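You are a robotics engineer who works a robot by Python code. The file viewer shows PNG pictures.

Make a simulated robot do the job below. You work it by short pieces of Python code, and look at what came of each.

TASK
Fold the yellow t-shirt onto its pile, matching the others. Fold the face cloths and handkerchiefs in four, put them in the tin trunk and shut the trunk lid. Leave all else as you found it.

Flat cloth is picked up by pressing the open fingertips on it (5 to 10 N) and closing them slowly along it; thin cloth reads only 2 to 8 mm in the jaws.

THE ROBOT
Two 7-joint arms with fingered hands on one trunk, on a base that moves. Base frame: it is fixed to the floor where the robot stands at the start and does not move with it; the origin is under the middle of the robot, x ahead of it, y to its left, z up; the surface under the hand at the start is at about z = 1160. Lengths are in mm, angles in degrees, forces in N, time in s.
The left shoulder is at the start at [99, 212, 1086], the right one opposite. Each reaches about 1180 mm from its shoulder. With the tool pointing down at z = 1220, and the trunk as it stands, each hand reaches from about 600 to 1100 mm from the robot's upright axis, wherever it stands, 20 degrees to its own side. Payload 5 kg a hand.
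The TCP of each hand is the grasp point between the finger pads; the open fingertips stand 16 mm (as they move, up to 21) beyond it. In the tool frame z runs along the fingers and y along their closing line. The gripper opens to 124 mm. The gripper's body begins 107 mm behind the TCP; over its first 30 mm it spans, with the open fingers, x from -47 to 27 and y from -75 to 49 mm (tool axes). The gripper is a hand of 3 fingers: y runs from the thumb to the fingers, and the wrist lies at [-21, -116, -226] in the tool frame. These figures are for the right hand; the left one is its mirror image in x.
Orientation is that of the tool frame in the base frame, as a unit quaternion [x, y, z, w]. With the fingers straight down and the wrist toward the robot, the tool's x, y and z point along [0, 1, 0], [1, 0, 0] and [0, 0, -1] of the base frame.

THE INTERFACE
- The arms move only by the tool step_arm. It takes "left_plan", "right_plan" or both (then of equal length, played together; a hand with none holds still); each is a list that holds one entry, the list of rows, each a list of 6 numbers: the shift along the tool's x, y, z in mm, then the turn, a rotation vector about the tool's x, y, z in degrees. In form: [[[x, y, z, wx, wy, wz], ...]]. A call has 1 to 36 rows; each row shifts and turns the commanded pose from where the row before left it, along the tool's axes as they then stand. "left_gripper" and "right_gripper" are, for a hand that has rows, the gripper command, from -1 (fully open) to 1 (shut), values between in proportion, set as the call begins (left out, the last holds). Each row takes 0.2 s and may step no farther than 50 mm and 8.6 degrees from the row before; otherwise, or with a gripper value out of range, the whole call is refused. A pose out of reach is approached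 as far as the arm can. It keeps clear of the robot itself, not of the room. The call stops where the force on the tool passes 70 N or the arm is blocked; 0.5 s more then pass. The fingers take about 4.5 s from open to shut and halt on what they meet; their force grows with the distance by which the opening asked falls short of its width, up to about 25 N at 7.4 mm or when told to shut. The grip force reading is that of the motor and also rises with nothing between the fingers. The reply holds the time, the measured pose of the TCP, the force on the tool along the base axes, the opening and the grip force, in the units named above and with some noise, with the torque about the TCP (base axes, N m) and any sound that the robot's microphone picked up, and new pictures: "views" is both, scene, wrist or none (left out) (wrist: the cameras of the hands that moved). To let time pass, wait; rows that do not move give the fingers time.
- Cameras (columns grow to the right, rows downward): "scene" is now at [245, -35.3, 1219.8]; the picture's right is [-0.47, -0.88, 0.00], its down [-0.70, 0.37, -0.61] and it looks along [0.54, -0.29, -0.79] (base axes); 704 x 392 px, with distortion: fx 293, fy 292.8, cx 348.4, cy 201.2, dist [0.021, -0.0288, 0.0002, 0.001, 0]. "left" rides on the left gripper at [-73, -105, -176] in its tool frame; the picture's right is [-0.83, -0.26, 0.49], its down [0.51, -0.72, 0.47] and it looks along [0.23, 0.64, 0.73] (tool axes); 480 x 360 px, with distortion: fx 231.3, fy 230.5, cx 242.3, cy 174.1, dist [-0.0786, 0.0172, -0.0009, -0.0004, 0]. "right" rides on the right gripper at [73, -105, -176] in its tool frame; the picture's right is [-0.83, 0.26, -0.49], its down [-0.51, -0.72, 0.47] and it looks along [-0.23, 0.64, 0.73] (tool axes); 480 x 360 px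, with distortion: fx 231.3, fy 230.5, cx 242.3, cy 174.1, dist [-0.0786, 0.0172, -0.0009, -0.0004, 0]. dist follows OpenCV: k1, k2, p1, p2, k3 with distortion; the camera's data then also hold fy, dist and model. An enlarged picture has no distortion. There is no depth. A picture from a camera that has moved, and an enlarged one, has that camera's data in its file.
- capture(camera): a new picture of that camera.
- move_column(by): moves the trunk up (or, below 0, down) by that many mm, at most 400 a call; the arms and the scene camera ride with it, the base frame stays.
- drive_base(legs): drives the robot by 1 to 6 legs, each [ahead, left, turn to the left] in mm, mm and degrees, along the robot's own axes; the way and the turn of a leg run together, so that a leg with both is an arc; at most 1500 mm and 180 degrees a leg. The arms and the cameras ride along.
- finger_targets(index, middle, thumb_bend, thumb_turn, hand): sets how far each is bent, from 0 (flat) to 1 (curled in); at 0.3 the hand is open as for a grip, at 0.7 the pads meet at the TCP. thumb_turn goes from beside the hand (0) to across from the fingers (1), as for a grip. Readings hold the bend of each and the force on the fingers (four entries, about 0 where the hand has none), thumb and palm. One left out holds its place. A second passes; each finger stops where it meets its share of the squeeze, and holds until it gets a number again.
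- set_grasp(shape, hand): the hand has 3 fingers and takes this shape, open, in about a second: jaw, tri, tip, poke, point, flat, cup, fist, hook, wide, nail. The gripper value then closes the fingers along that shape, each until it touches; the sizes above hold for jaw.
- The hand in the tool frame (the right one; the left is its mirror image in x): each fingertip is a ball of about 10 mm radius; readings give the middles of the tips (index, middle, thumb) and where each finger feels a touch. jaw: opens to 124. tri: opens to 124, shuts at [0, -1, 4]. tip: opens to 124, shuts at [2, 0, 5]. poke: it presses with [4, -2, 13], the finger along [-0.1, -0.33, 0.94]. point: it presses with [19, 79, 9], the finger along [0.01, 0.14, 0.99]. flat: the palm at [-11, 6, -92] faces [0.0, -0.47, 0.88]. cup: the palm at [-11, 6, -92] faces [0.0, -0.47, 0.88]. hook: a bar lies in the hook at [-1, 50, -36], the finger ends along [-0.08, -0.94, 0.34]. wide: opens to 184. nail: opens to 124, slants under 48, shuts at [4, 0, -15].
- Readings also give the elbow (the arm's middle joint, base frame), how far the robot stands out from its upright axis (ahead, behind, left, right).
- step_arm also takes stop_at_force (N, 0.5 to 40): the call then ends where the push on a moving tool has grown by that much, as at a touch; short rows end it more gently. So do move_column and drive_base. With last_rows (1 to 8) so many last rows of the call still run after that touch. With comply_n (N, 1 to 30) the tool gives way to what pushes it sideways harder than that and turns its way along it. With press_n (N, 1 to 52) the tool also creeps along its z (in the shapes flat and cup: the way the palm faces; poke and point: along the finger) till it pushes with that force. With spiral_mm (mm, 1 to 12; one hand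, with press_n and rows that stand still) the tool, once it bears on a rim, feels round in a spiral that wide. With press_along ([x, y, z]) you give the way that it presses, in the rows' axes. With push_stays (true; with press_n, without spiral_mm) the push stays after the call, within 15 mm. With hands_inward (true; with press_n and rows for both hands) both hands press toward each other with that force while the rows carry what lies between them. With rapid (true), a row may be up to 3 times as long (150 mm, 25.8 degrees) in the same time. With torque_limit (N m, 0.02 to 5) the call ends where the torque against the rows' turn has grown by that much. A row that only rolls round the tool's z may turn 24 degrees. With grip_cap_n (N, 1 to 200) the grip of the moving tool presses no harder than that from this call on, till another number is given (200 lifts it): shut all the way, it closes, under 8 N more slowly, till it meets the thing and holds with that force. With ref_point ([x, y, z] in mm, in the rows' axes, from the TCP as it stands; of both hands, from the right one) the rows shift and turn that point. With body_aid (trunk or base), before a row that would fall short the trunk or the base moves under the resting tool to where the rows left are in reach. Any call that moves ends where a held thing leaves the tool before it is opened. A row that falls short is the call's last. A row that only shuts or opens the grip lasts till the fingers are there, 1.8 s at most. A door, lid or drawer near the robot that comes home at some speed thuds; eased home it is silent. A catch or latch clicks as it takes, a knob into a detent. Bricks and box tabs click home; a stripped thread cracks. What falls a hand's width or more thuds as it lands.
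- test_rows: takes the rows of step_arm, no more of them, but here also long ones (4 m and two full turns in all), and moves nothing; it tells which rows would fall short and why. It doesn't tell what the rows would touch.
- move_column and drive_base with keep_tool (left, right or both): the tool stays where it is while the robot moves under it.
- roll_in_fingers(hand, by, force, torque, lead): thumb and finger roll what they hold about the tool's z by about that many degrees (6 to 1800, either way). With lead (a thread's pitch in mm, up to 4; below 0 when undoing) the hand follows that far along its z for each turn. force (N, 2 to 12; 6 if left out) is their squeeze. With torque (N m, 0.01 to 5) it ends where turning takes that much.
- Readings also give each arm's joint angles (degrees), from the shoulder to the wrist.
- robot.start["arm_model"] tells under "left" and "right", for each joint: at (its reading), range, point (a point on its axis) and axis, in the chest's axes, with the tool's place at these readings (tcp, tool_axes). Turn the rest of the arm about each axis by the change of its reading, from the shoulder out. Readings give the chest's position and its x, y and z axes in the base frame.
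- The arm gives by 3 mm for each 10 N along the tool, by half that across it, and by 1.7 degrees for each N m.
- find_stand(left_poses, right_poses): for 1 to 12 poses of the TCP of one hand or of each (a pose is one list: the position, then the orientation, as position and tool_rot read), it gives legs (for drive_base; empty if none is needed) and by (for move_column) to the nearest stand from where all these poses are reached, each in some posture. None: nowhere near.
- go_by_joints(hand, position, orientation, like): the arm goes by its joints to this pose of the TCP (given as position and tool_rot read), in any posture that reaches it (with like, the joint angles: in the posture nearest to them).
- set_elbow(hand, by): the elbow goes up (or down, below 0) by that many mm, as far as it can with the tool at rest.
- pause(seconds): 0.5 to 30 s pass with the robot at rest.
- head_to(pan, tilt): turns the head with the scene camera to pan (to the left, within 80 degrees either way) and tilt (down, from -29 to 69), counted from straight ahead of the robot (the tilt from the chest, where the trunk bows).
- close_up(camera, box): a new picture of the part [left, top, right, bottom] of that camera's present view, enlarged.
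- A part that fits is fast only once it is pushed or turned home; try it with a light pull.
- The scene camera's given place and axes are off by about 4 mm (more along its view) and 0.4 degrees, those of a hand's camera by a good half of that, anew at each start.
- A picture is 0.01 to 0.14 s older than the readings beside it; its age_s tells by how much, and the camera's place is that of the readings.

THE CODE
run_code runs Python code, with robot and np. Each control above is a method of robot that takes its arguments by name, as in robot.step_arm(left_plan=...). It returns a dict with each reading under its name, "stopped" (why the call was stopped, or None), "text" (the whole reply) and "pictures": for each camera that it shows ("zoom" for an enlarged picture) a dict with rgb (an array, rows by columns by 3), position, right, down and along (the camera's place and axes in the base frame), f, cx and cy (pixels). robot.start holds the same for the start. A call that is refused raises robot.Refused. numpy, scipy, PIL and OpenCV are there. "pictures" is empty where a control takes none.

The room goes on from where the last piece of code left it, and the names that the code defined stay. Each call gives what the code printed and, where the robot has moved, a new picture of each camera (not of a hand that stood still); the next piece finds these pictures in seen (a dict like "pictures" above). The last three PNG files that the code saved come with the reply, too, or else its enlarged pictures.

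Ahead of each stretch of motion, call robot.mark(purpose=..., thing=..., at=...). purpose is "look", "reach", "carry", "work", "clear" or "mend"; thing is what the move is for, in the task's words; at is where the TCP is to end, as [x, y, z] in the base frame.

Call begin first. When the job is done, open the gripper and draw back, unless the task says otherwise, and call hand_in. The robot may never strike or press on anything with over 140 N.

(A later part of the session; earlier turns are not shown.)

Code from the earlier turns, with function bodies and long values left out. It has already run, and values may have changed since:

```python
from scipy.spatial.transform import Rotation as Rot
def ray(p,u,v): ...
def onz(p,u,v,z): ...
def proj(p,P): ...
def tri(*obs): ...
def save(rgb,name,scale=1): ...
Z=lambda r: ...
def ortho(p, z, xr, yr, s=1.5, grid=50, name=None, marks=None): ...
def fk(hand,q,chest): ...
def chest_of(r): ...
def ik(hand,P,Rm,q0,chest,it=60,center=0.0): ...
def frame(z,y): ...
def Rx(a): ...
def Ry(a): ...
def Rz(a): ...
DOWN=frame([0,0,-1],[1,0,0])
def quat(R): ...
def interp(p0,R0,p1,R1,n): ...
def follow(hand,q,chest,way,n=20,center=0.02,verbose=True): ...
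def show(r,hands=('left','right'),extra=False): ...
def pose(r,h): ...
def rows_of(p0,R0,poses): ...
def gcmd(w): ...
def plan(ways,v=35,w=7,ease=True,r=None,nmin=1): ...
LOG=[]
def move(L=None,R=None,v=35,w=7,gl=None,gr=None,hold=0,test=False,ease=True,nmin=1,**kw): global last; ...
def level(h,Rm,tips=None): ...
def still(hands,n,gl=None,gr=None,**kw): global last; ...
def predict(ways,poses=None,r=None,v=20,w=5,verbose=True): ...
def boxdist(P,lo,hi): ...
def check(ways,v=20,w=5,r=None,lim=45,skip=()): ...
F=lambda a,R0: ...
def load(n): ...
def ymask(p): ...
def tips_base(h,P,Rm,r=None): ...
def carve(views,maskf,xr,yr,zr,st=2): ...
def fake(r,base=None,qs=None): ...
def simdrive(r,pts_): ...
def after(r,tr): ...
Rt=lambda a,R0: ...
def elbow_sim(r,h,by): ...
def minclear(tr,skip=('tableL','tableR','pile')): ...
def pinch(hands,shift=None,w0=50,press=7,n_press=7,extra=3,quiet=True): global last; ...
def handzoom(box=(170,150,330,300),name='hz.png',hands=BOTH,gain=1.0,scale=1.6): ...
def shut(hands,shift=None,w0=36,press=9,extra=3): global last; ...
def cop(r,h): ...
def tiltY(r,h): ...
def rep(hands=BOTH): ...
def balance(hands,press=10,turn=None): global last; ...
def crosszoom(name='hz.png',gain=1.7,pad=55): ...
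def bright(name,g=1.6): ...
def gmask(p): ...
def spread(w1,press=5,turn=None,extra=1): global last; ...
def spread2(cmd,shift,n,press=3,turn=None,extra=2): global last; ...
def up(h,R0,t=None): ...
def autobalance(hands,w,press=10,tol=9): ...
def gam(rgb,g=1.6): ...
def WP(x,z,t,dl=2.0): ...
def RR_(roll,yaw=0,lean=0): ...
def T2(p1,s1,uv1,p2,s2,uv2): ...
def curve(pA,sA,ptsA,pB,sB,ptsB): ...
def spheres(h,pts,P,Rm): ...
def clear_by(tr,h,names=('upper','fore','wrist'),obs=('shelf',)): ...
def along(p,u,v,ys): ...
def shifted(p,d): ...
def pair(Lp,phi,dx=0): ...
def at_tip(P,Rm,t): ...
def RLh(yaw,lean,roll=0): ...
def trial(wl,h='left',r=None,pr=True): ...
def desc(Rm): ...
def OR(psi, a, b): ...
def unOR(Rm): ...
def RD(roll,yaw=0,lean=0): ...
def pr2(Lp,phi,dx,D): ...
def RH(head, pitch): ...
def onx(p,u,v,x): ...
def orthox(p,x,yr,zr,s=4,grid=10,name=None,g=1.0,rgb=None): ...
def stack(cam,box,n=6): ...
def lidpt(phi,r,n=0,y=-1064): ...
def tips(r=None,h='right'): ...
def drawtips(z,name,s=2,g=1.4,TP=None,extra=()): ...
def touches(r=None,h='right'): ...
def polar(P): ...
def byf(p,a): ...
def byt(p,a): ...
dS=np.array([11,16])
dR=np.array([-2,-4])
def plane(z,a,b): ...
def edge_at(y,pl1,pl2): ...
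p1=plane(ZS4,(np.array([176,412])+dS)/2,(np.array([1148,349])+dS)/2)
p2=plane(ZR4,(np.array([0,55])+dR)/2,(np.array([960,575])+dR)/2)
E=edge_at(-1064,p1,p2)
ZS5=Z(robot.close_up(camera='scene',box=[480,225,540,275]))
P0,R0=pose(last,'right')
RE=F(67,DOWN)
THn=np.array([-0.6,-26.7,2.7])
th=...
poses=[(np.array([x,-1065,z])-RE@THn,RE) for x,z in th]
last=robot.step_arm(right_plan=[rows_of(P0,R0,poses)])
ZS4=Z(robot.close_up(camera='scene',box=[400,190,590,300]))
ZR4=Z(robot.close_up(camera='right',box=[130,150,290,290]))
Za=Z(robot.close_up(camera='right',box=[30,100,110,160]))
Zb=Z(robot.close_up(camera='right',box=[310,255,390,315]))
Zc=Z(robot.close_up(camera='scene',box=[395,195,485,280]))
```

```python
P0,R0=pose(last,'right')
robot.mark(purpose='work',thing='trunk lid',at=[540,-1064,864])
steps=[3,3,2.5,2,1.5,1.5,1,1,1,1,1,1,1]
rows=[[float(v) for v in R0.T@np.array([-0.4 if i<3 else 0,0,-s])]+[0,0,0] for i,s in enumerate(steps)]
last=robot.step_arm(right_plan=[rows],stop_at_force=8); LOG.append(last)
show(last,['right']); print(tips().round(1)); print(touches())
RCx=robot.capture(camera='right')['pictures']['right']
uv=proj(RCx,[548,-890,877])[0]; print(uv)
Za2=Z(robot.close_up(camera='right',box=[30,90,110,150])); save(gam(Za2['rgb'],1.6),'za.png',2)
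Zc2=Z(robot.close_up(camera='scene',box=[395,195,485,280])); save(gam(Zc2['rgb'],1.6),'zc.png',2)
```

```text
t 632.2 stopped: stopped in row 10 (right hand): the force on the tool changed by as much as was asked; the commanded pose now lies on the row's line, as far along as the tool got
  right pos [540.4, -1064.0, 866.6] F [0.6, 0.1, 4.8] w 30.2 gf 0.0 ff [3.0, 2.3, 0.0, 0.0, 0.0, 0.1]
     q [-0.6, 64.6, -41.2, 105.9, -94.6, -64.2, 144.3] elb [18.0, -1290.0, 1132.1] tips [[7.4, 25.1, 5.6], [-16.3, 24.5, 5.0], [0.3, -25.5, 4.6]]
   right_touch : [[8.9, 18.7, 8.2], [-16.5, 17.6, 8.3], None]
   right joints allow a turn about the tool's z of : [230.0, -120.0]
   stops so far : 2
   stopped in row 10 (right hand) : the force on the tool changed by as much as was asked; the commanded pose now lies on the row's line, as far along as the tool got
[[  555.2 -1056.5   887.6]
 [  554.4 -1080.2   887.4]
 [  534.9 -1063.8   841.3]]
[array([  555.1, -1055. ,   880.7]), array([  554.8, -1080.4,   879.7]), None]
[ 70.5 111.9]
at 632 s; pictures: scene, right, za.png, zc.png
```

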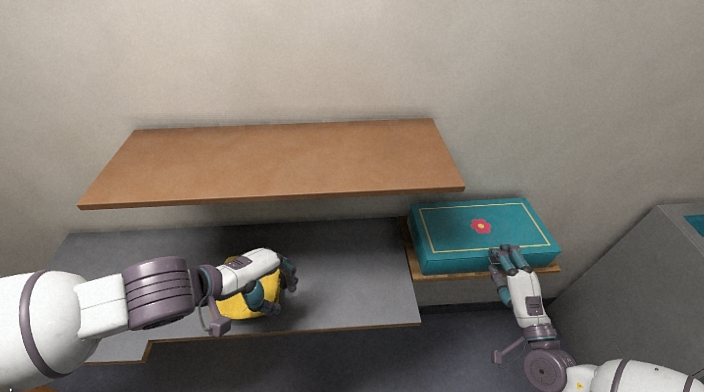

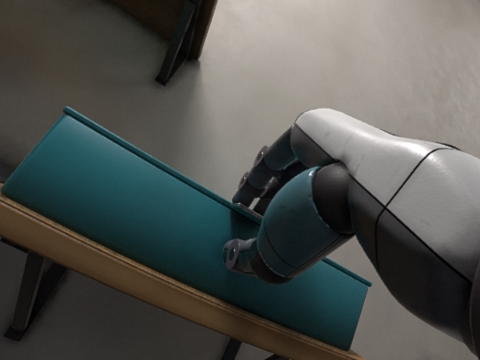

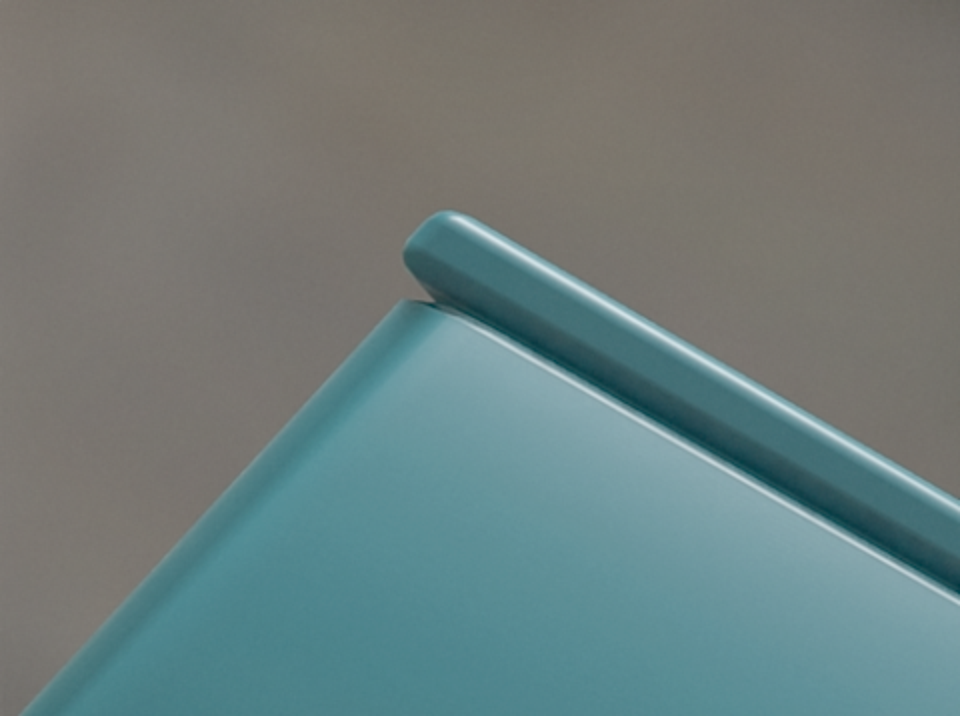

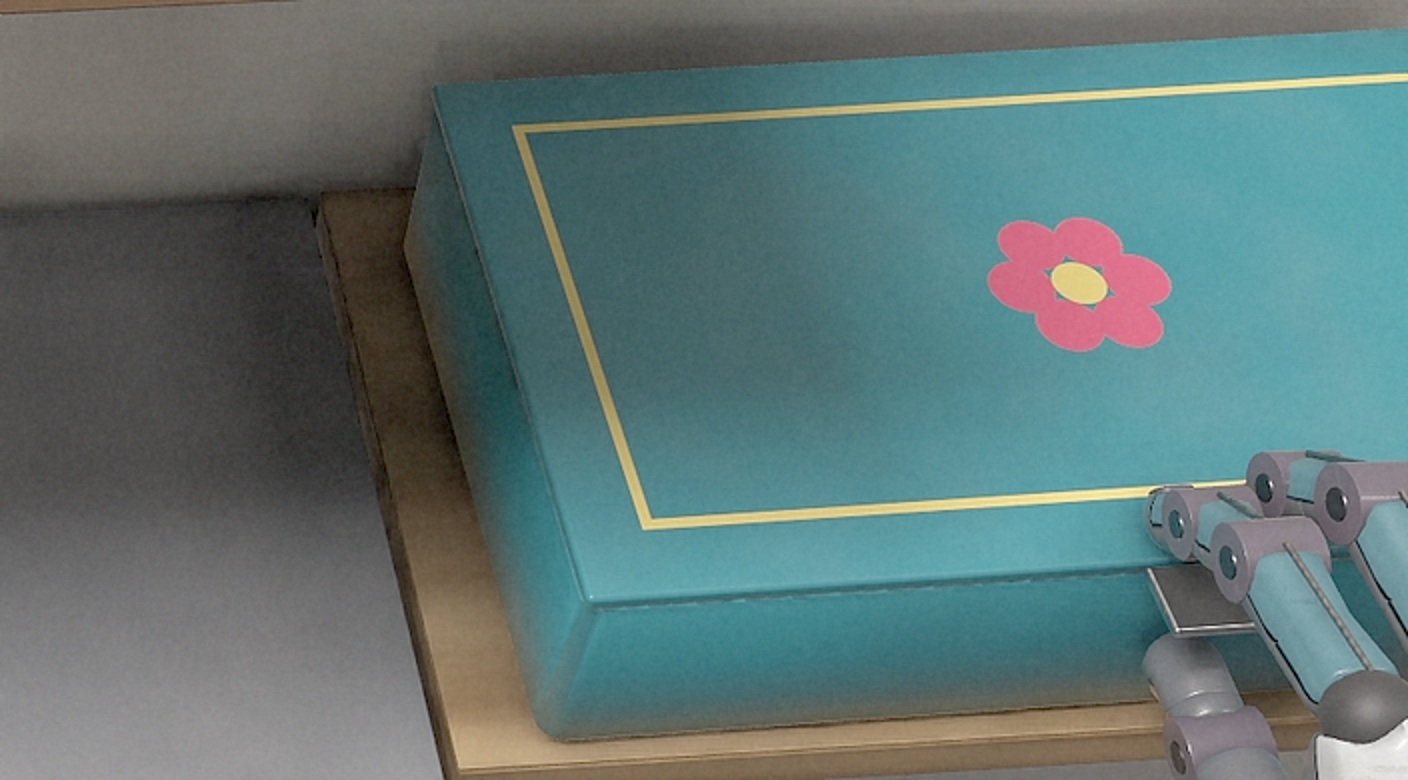

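```python
PR,RR0=pose(last,'right'); PL,RL0=pose(last,'left')
wr=[((536,-1064,874),RR0),((490,-1066,884),F(66,DOWN)),((410,-1085,930),F(62,DOWN))]
for endL in (((370,-450,985),OR(-35,35,14)),((380,-400,990),OR(-30,40,10)),((360,-430,980),OR(-35,45,20)),((370,-380,970),OR(-25,50,10))):
    from scipy.spatial.transform import Slerp
    sl=Slerp([0,1],Rot.from_matrix([RL0,endL[1]]))
    wl=[(PL+[-1,0,5],sl(0.03).as_matrix()),(PL+(np.array(endL[0])-PL)*0.35+[0,0,6],sl(0.35).as_matrix()),endL]
    print(endL[0]); tr=check(dict(left=wl,right=wr),lim=60,skip=('lid',))
```

```text
(370, -450, 985)
left 9 rows; end q [  55.   90. -103.  143.  -60.  -41.  101.] elb [  47.   35. 1327.] err 74.7 minmargin J4 1 | near: {'pile': (56, 'fingers', 0)}
right 9 rows; end q [-18.  85. -42. 123. -88. -81. 143.] elb [   29. -1341.  1287.] err 0.0 minmargin J4 21 | near: {'trF': (3, 'fingers', 0)}
  arm-arm (441, 'fingers', 'cam', 0)
(380, -400, 990)
left 10 rows; end q [  53.   93. -103.  143.  -68.  -46.  108.] elb [  27.   36. 1348.] err 62.6 minmargin J4 1 | near: {'pile': (56, 'fingers', 0)}
right 10 rows; end q [-18.  85. -42. 123. -88. -81. 143.] elb [   29. -1341.  1287.] err 0.0 minmargin J4 21 | near: {'trF': (3, 'fingers', 0)}
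  arm-arm (441, 'fingers', 'cam', 0)
(360, -430, 980)
left 11 rows; end q [ 39.  90. -95. 143. -85. -49. 117.] elb [  43.   35. 1323.] err 47.2 minmargin J4 1 | near: {'pile': (56, 'fingers', 0)}
right 11 rows; end q [-18.  85. -42. 123. -88. -81. 143.] elb [   30. -1341.  1287.] err 0.0 minmargin J4 21 | near: {'trF': (3, 'fingers', 0)}
  arm-arm (441, 'fingers', 'cam', 0)
(370, -380, 970)
left 12 rows; end q [ 35.  89. -95. 141. -84. -62. 116.] elb [  43.   34. 1317.] err 42.8 minmargin J4 1 | near: {'pile': (56, 'fingers', 0)}
right 12 rows; end q [-18.  85. -42. 123. -88. -81. 143.] elb [   30. -1341.  1287.] err 0.0 minmargin J4 21 | near: {'trF': (3, 'fingers', 0)}
  arm-arm (441, 'fingers', 'cam', 0)
at 632 s; pictures: none, as the robot has not moved
```

```python
for endL in (((430,-240,980),OR(-5,10,5)),((410,-210,975),OR(0,10,5)),((390,-180,970),OR(5,10,0)),((400,-220,960),OR(-10,30,0))):
    sl=Slerp([0,1],Rot.from_matrix([RL0,endL[1]]))
    d=np.array(endL[0])-PL
    wl=[(PL+[1,2,5],sl(0.01).as_matrix()),(PL+d*0.35+[25,0,14],sl(0.35).as_matrix()),endL]
    print(endL[0]); tr=check(dict(left=wl,right=wr),lim=70,skip=('lid',))
```

```text
(430, -240, 980)
left 17 rows; end q [ 54. 104. -80. 138.  10. -28.  83.] elb [ -19.   29. 1422.] err 0.0 minmargin J4 5 | near: {'shelf': (57, 'hand', 7), 'pile': (55, 'fingers', 0)}
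right 17 rows; end q [-18.  85. -42. 123. -88. -81. 143.] elb [   30. -1341.  1287.] err 0.0 minmargin J4 21 | near: {'trF': (3, 'fingers', 0)}
  arm-arm (443, 'fingers', 'cam', 0)
(410, -210, 975)
left 18 rows; end q [ 55. 107. -83. 138.   4. -27.  91.] elb [ -40.   24. 1439.] err 0.0 minmargin J4 4 | near: {'shelf': (64, 'hand', 7), 'pile': (55, 'fingers', 0)}
right 18 rows; end q [-18.  85. -42. 123. -88. -81. 143.] elb [   30. -1341.  1287.] err 0.0 minmargin J4 21 | near: {'trF': (3, 'fingers', 0)}
  arm-arm (443, 'fingers', 'cam', 0)
(390, -180, 970)
left 20 rows; end q [ 53. 109. -85. 139.  -1. -33.  96.] elb [ -51.   20. 1453.] err 0.0 minmargin J4 3 | near: {'pile': (55, 'fingers', 0)}
right 20 rows; end q [-18.  85. -42. 123. -88. -81. 143.] elb [   30. -1341.  1287.] err 0.0 minmargin J4 21 | near: {'trF': (3, 'fingers', 0)}
  arm-arm (443, 'fingers', 'cam', 0)
(400, -220, 960)
left 18 rows; end q [ 44. 105. -90. 137. -58. -42. 128.] elb [ -17.   28. 1432.] err 0.0 minmargin J4 3 | near: {'pile': (55, 'fingers', 0)}
right 18 rows; end q [-18.  85. -42. 123. -88. -81. 143.] elb [   30. -1341.  1287.] err 0.0 minmargin J4 21 | near: {'trF': (3, 'fingers', 0)}
  arm-arm (443, 'fingers', 'cam', 0)
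at 632 s; pictures: none, as the robot has not moved
```

```python
endL=((430,-240,980),OR(-5,10,5))
sl=Slerp([0,1],Rot.from_matrix([RL0,endL[1]])); d=np.array(endL[0])-PL
wl=[(PL+[1,2,6],sl(0.01).as_matrix()),(PL+d*0.35+[20,0,14],sl(0.35).as_matrix()),endL]
robot.mark(purpose='clear',thing='trunk lid',at=[410,-1085,930])
move(L=wl,R=wr,v=[7,20,22],w=5,gl=-1,gr=-1)
show(last)
S=robot.capture(camera='scene')['pictures']['scene']; save(S['rgb'],'s.png',2)
Zp=Z(robot.close_up(camera='scene',box=[190,235,330,335])); save(gam(Zp['rgb'],1.2),'zp.png',2)
Zt=Z(robot.close_up(camera='scene',box=[395,185,585,295])); save(gam(Zt['rgb'],1.3),'zt.png',2)
```

```text
t 636.1 stopped: None
  left pos [430.6, -240.0, 980.4] F [0.3, 0.5, -0.1] w 117.5 gf 0.0 ff [0.1, 0.0, 0.1, 0.0, 0.0, 0.0]
     q [53.4, 103.5, -79.4, 138.0, 10.4, -27.8, 83.0] elb [-19.1, 28.9, 1421.9] tips [[-8.6, 70.6, 3.9], [15.5, 70.9, 5.4], [1.1, -72.3, 1.5]]
  right pos [410.1, -1085.2, 928.2] F [-0.2, 0.0, -0.4] w 116.2 gf 0.1 ff [0.0, 0.1, 0.0, 0.0, 0.0, 0.0]
     q [-18.6, 84.4, -42.0, 122.8, -87.6, -80.6, 143.3] elb [28.0, -1340.9, 1286.0] tips [[9.1, 68.6, 4.3], [-16.4, 71.8, 5.1], [-0.5, -71.6, 1.7]]
   left joints allow a turn about the tool's z of : [290.0, -30.0]
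   right joints allow a turn about the tool's z of : [200.0, -250.0]
   stops so far : 2
at 640 s; pictures: scene, right, left, s.png, zp.png, zt.png
```

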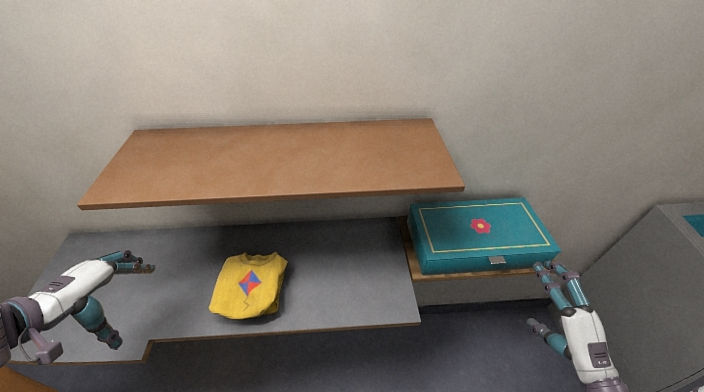

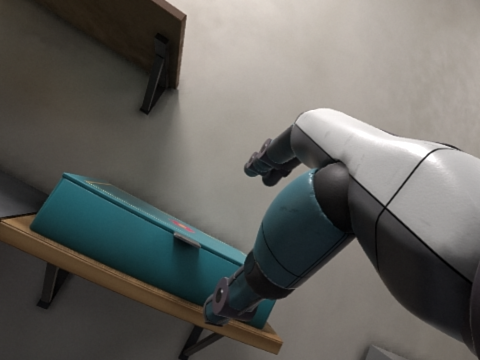

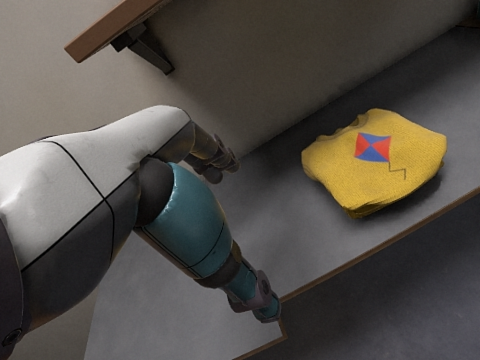

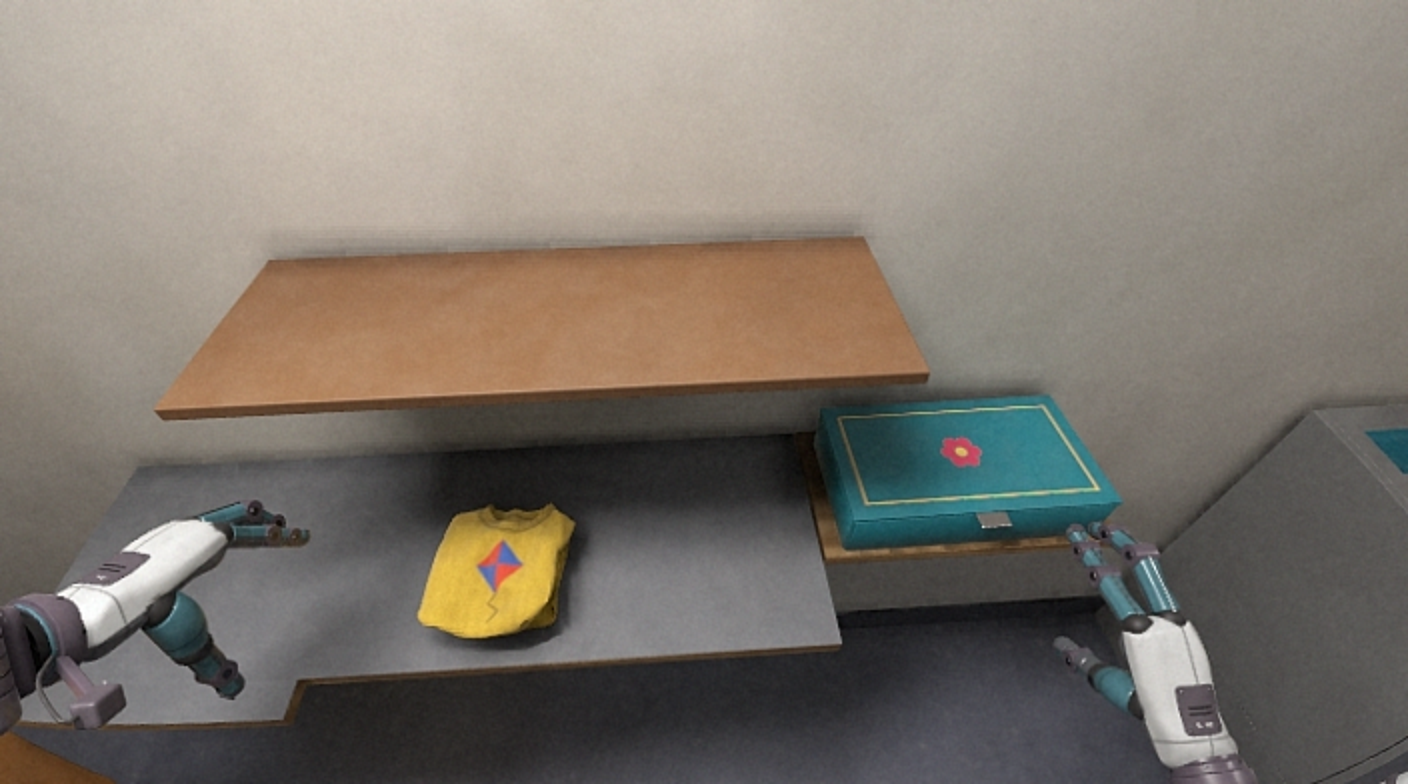

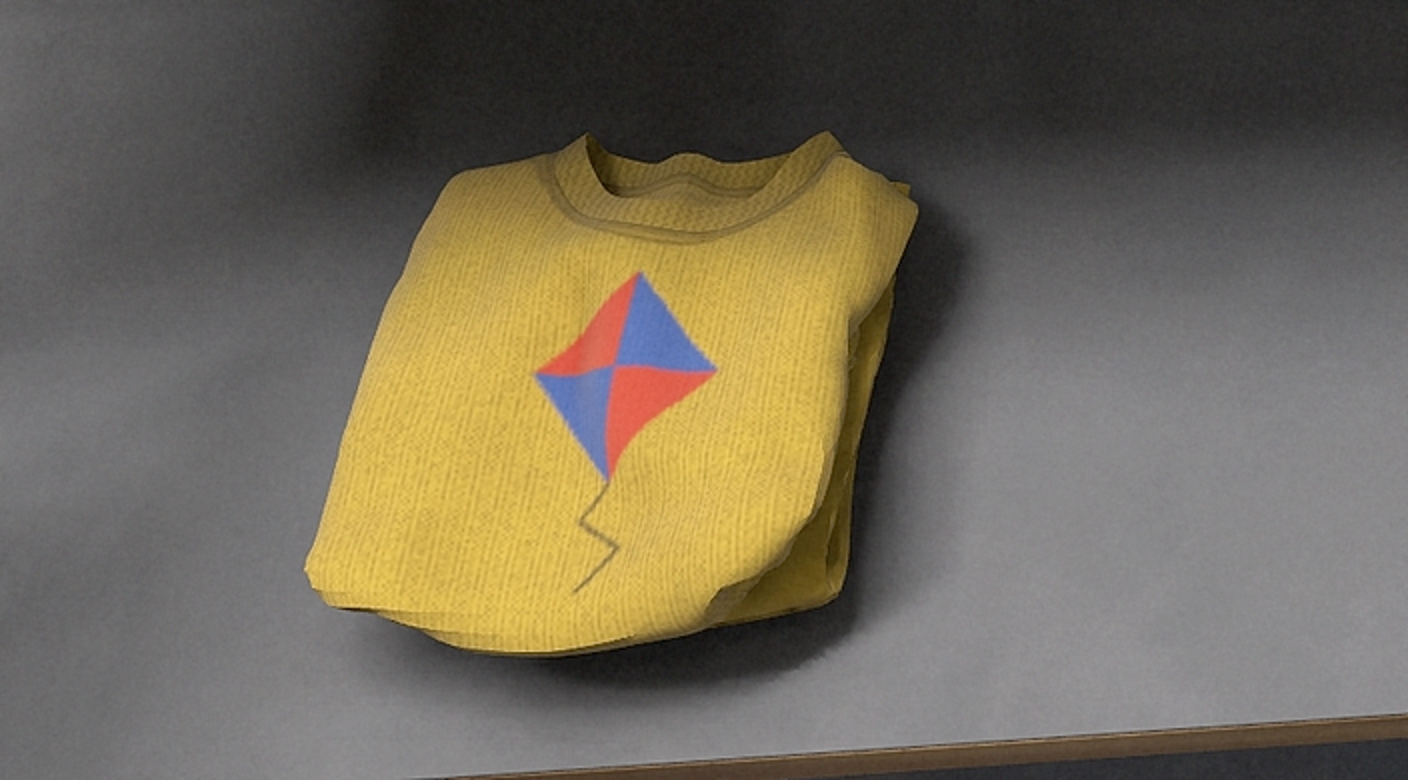

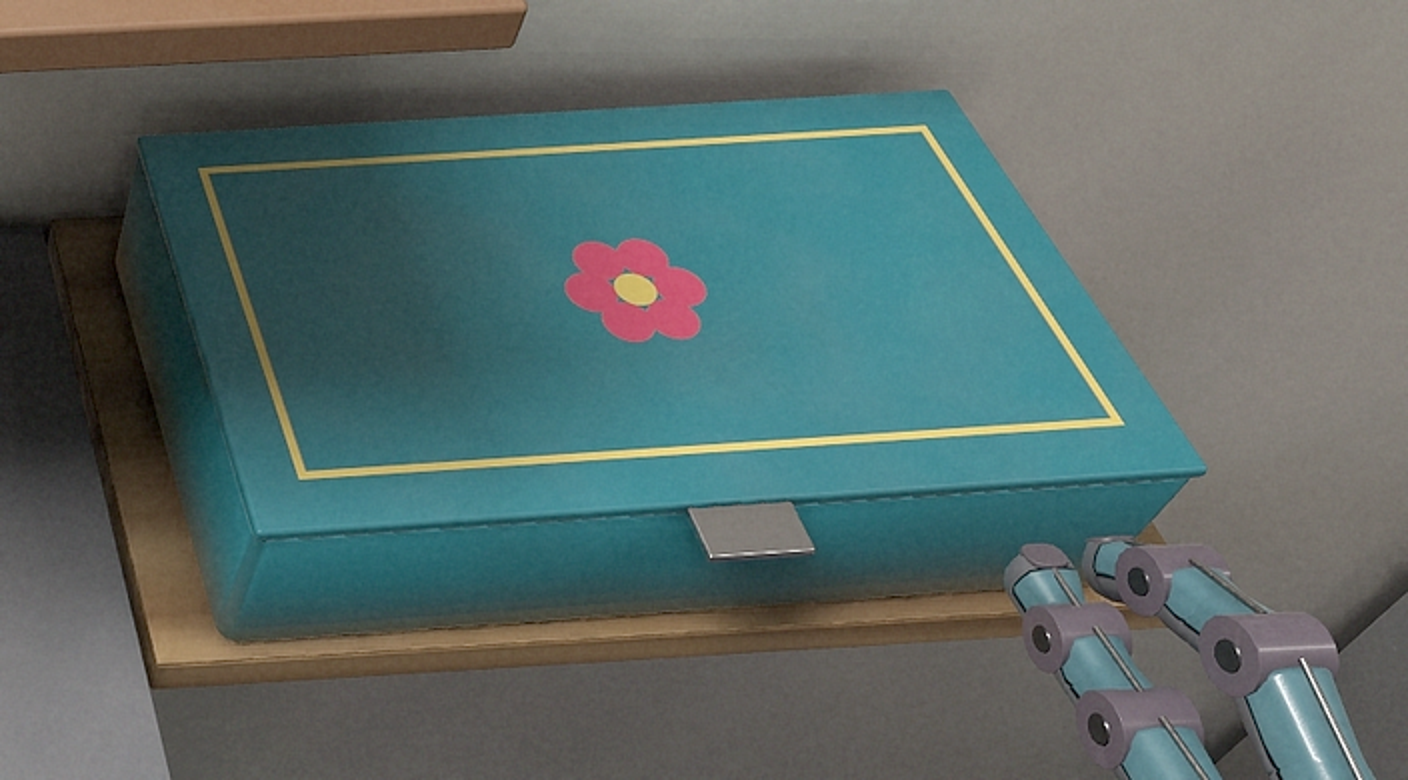

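Request:
hand_in()

```text
Handed in.
```

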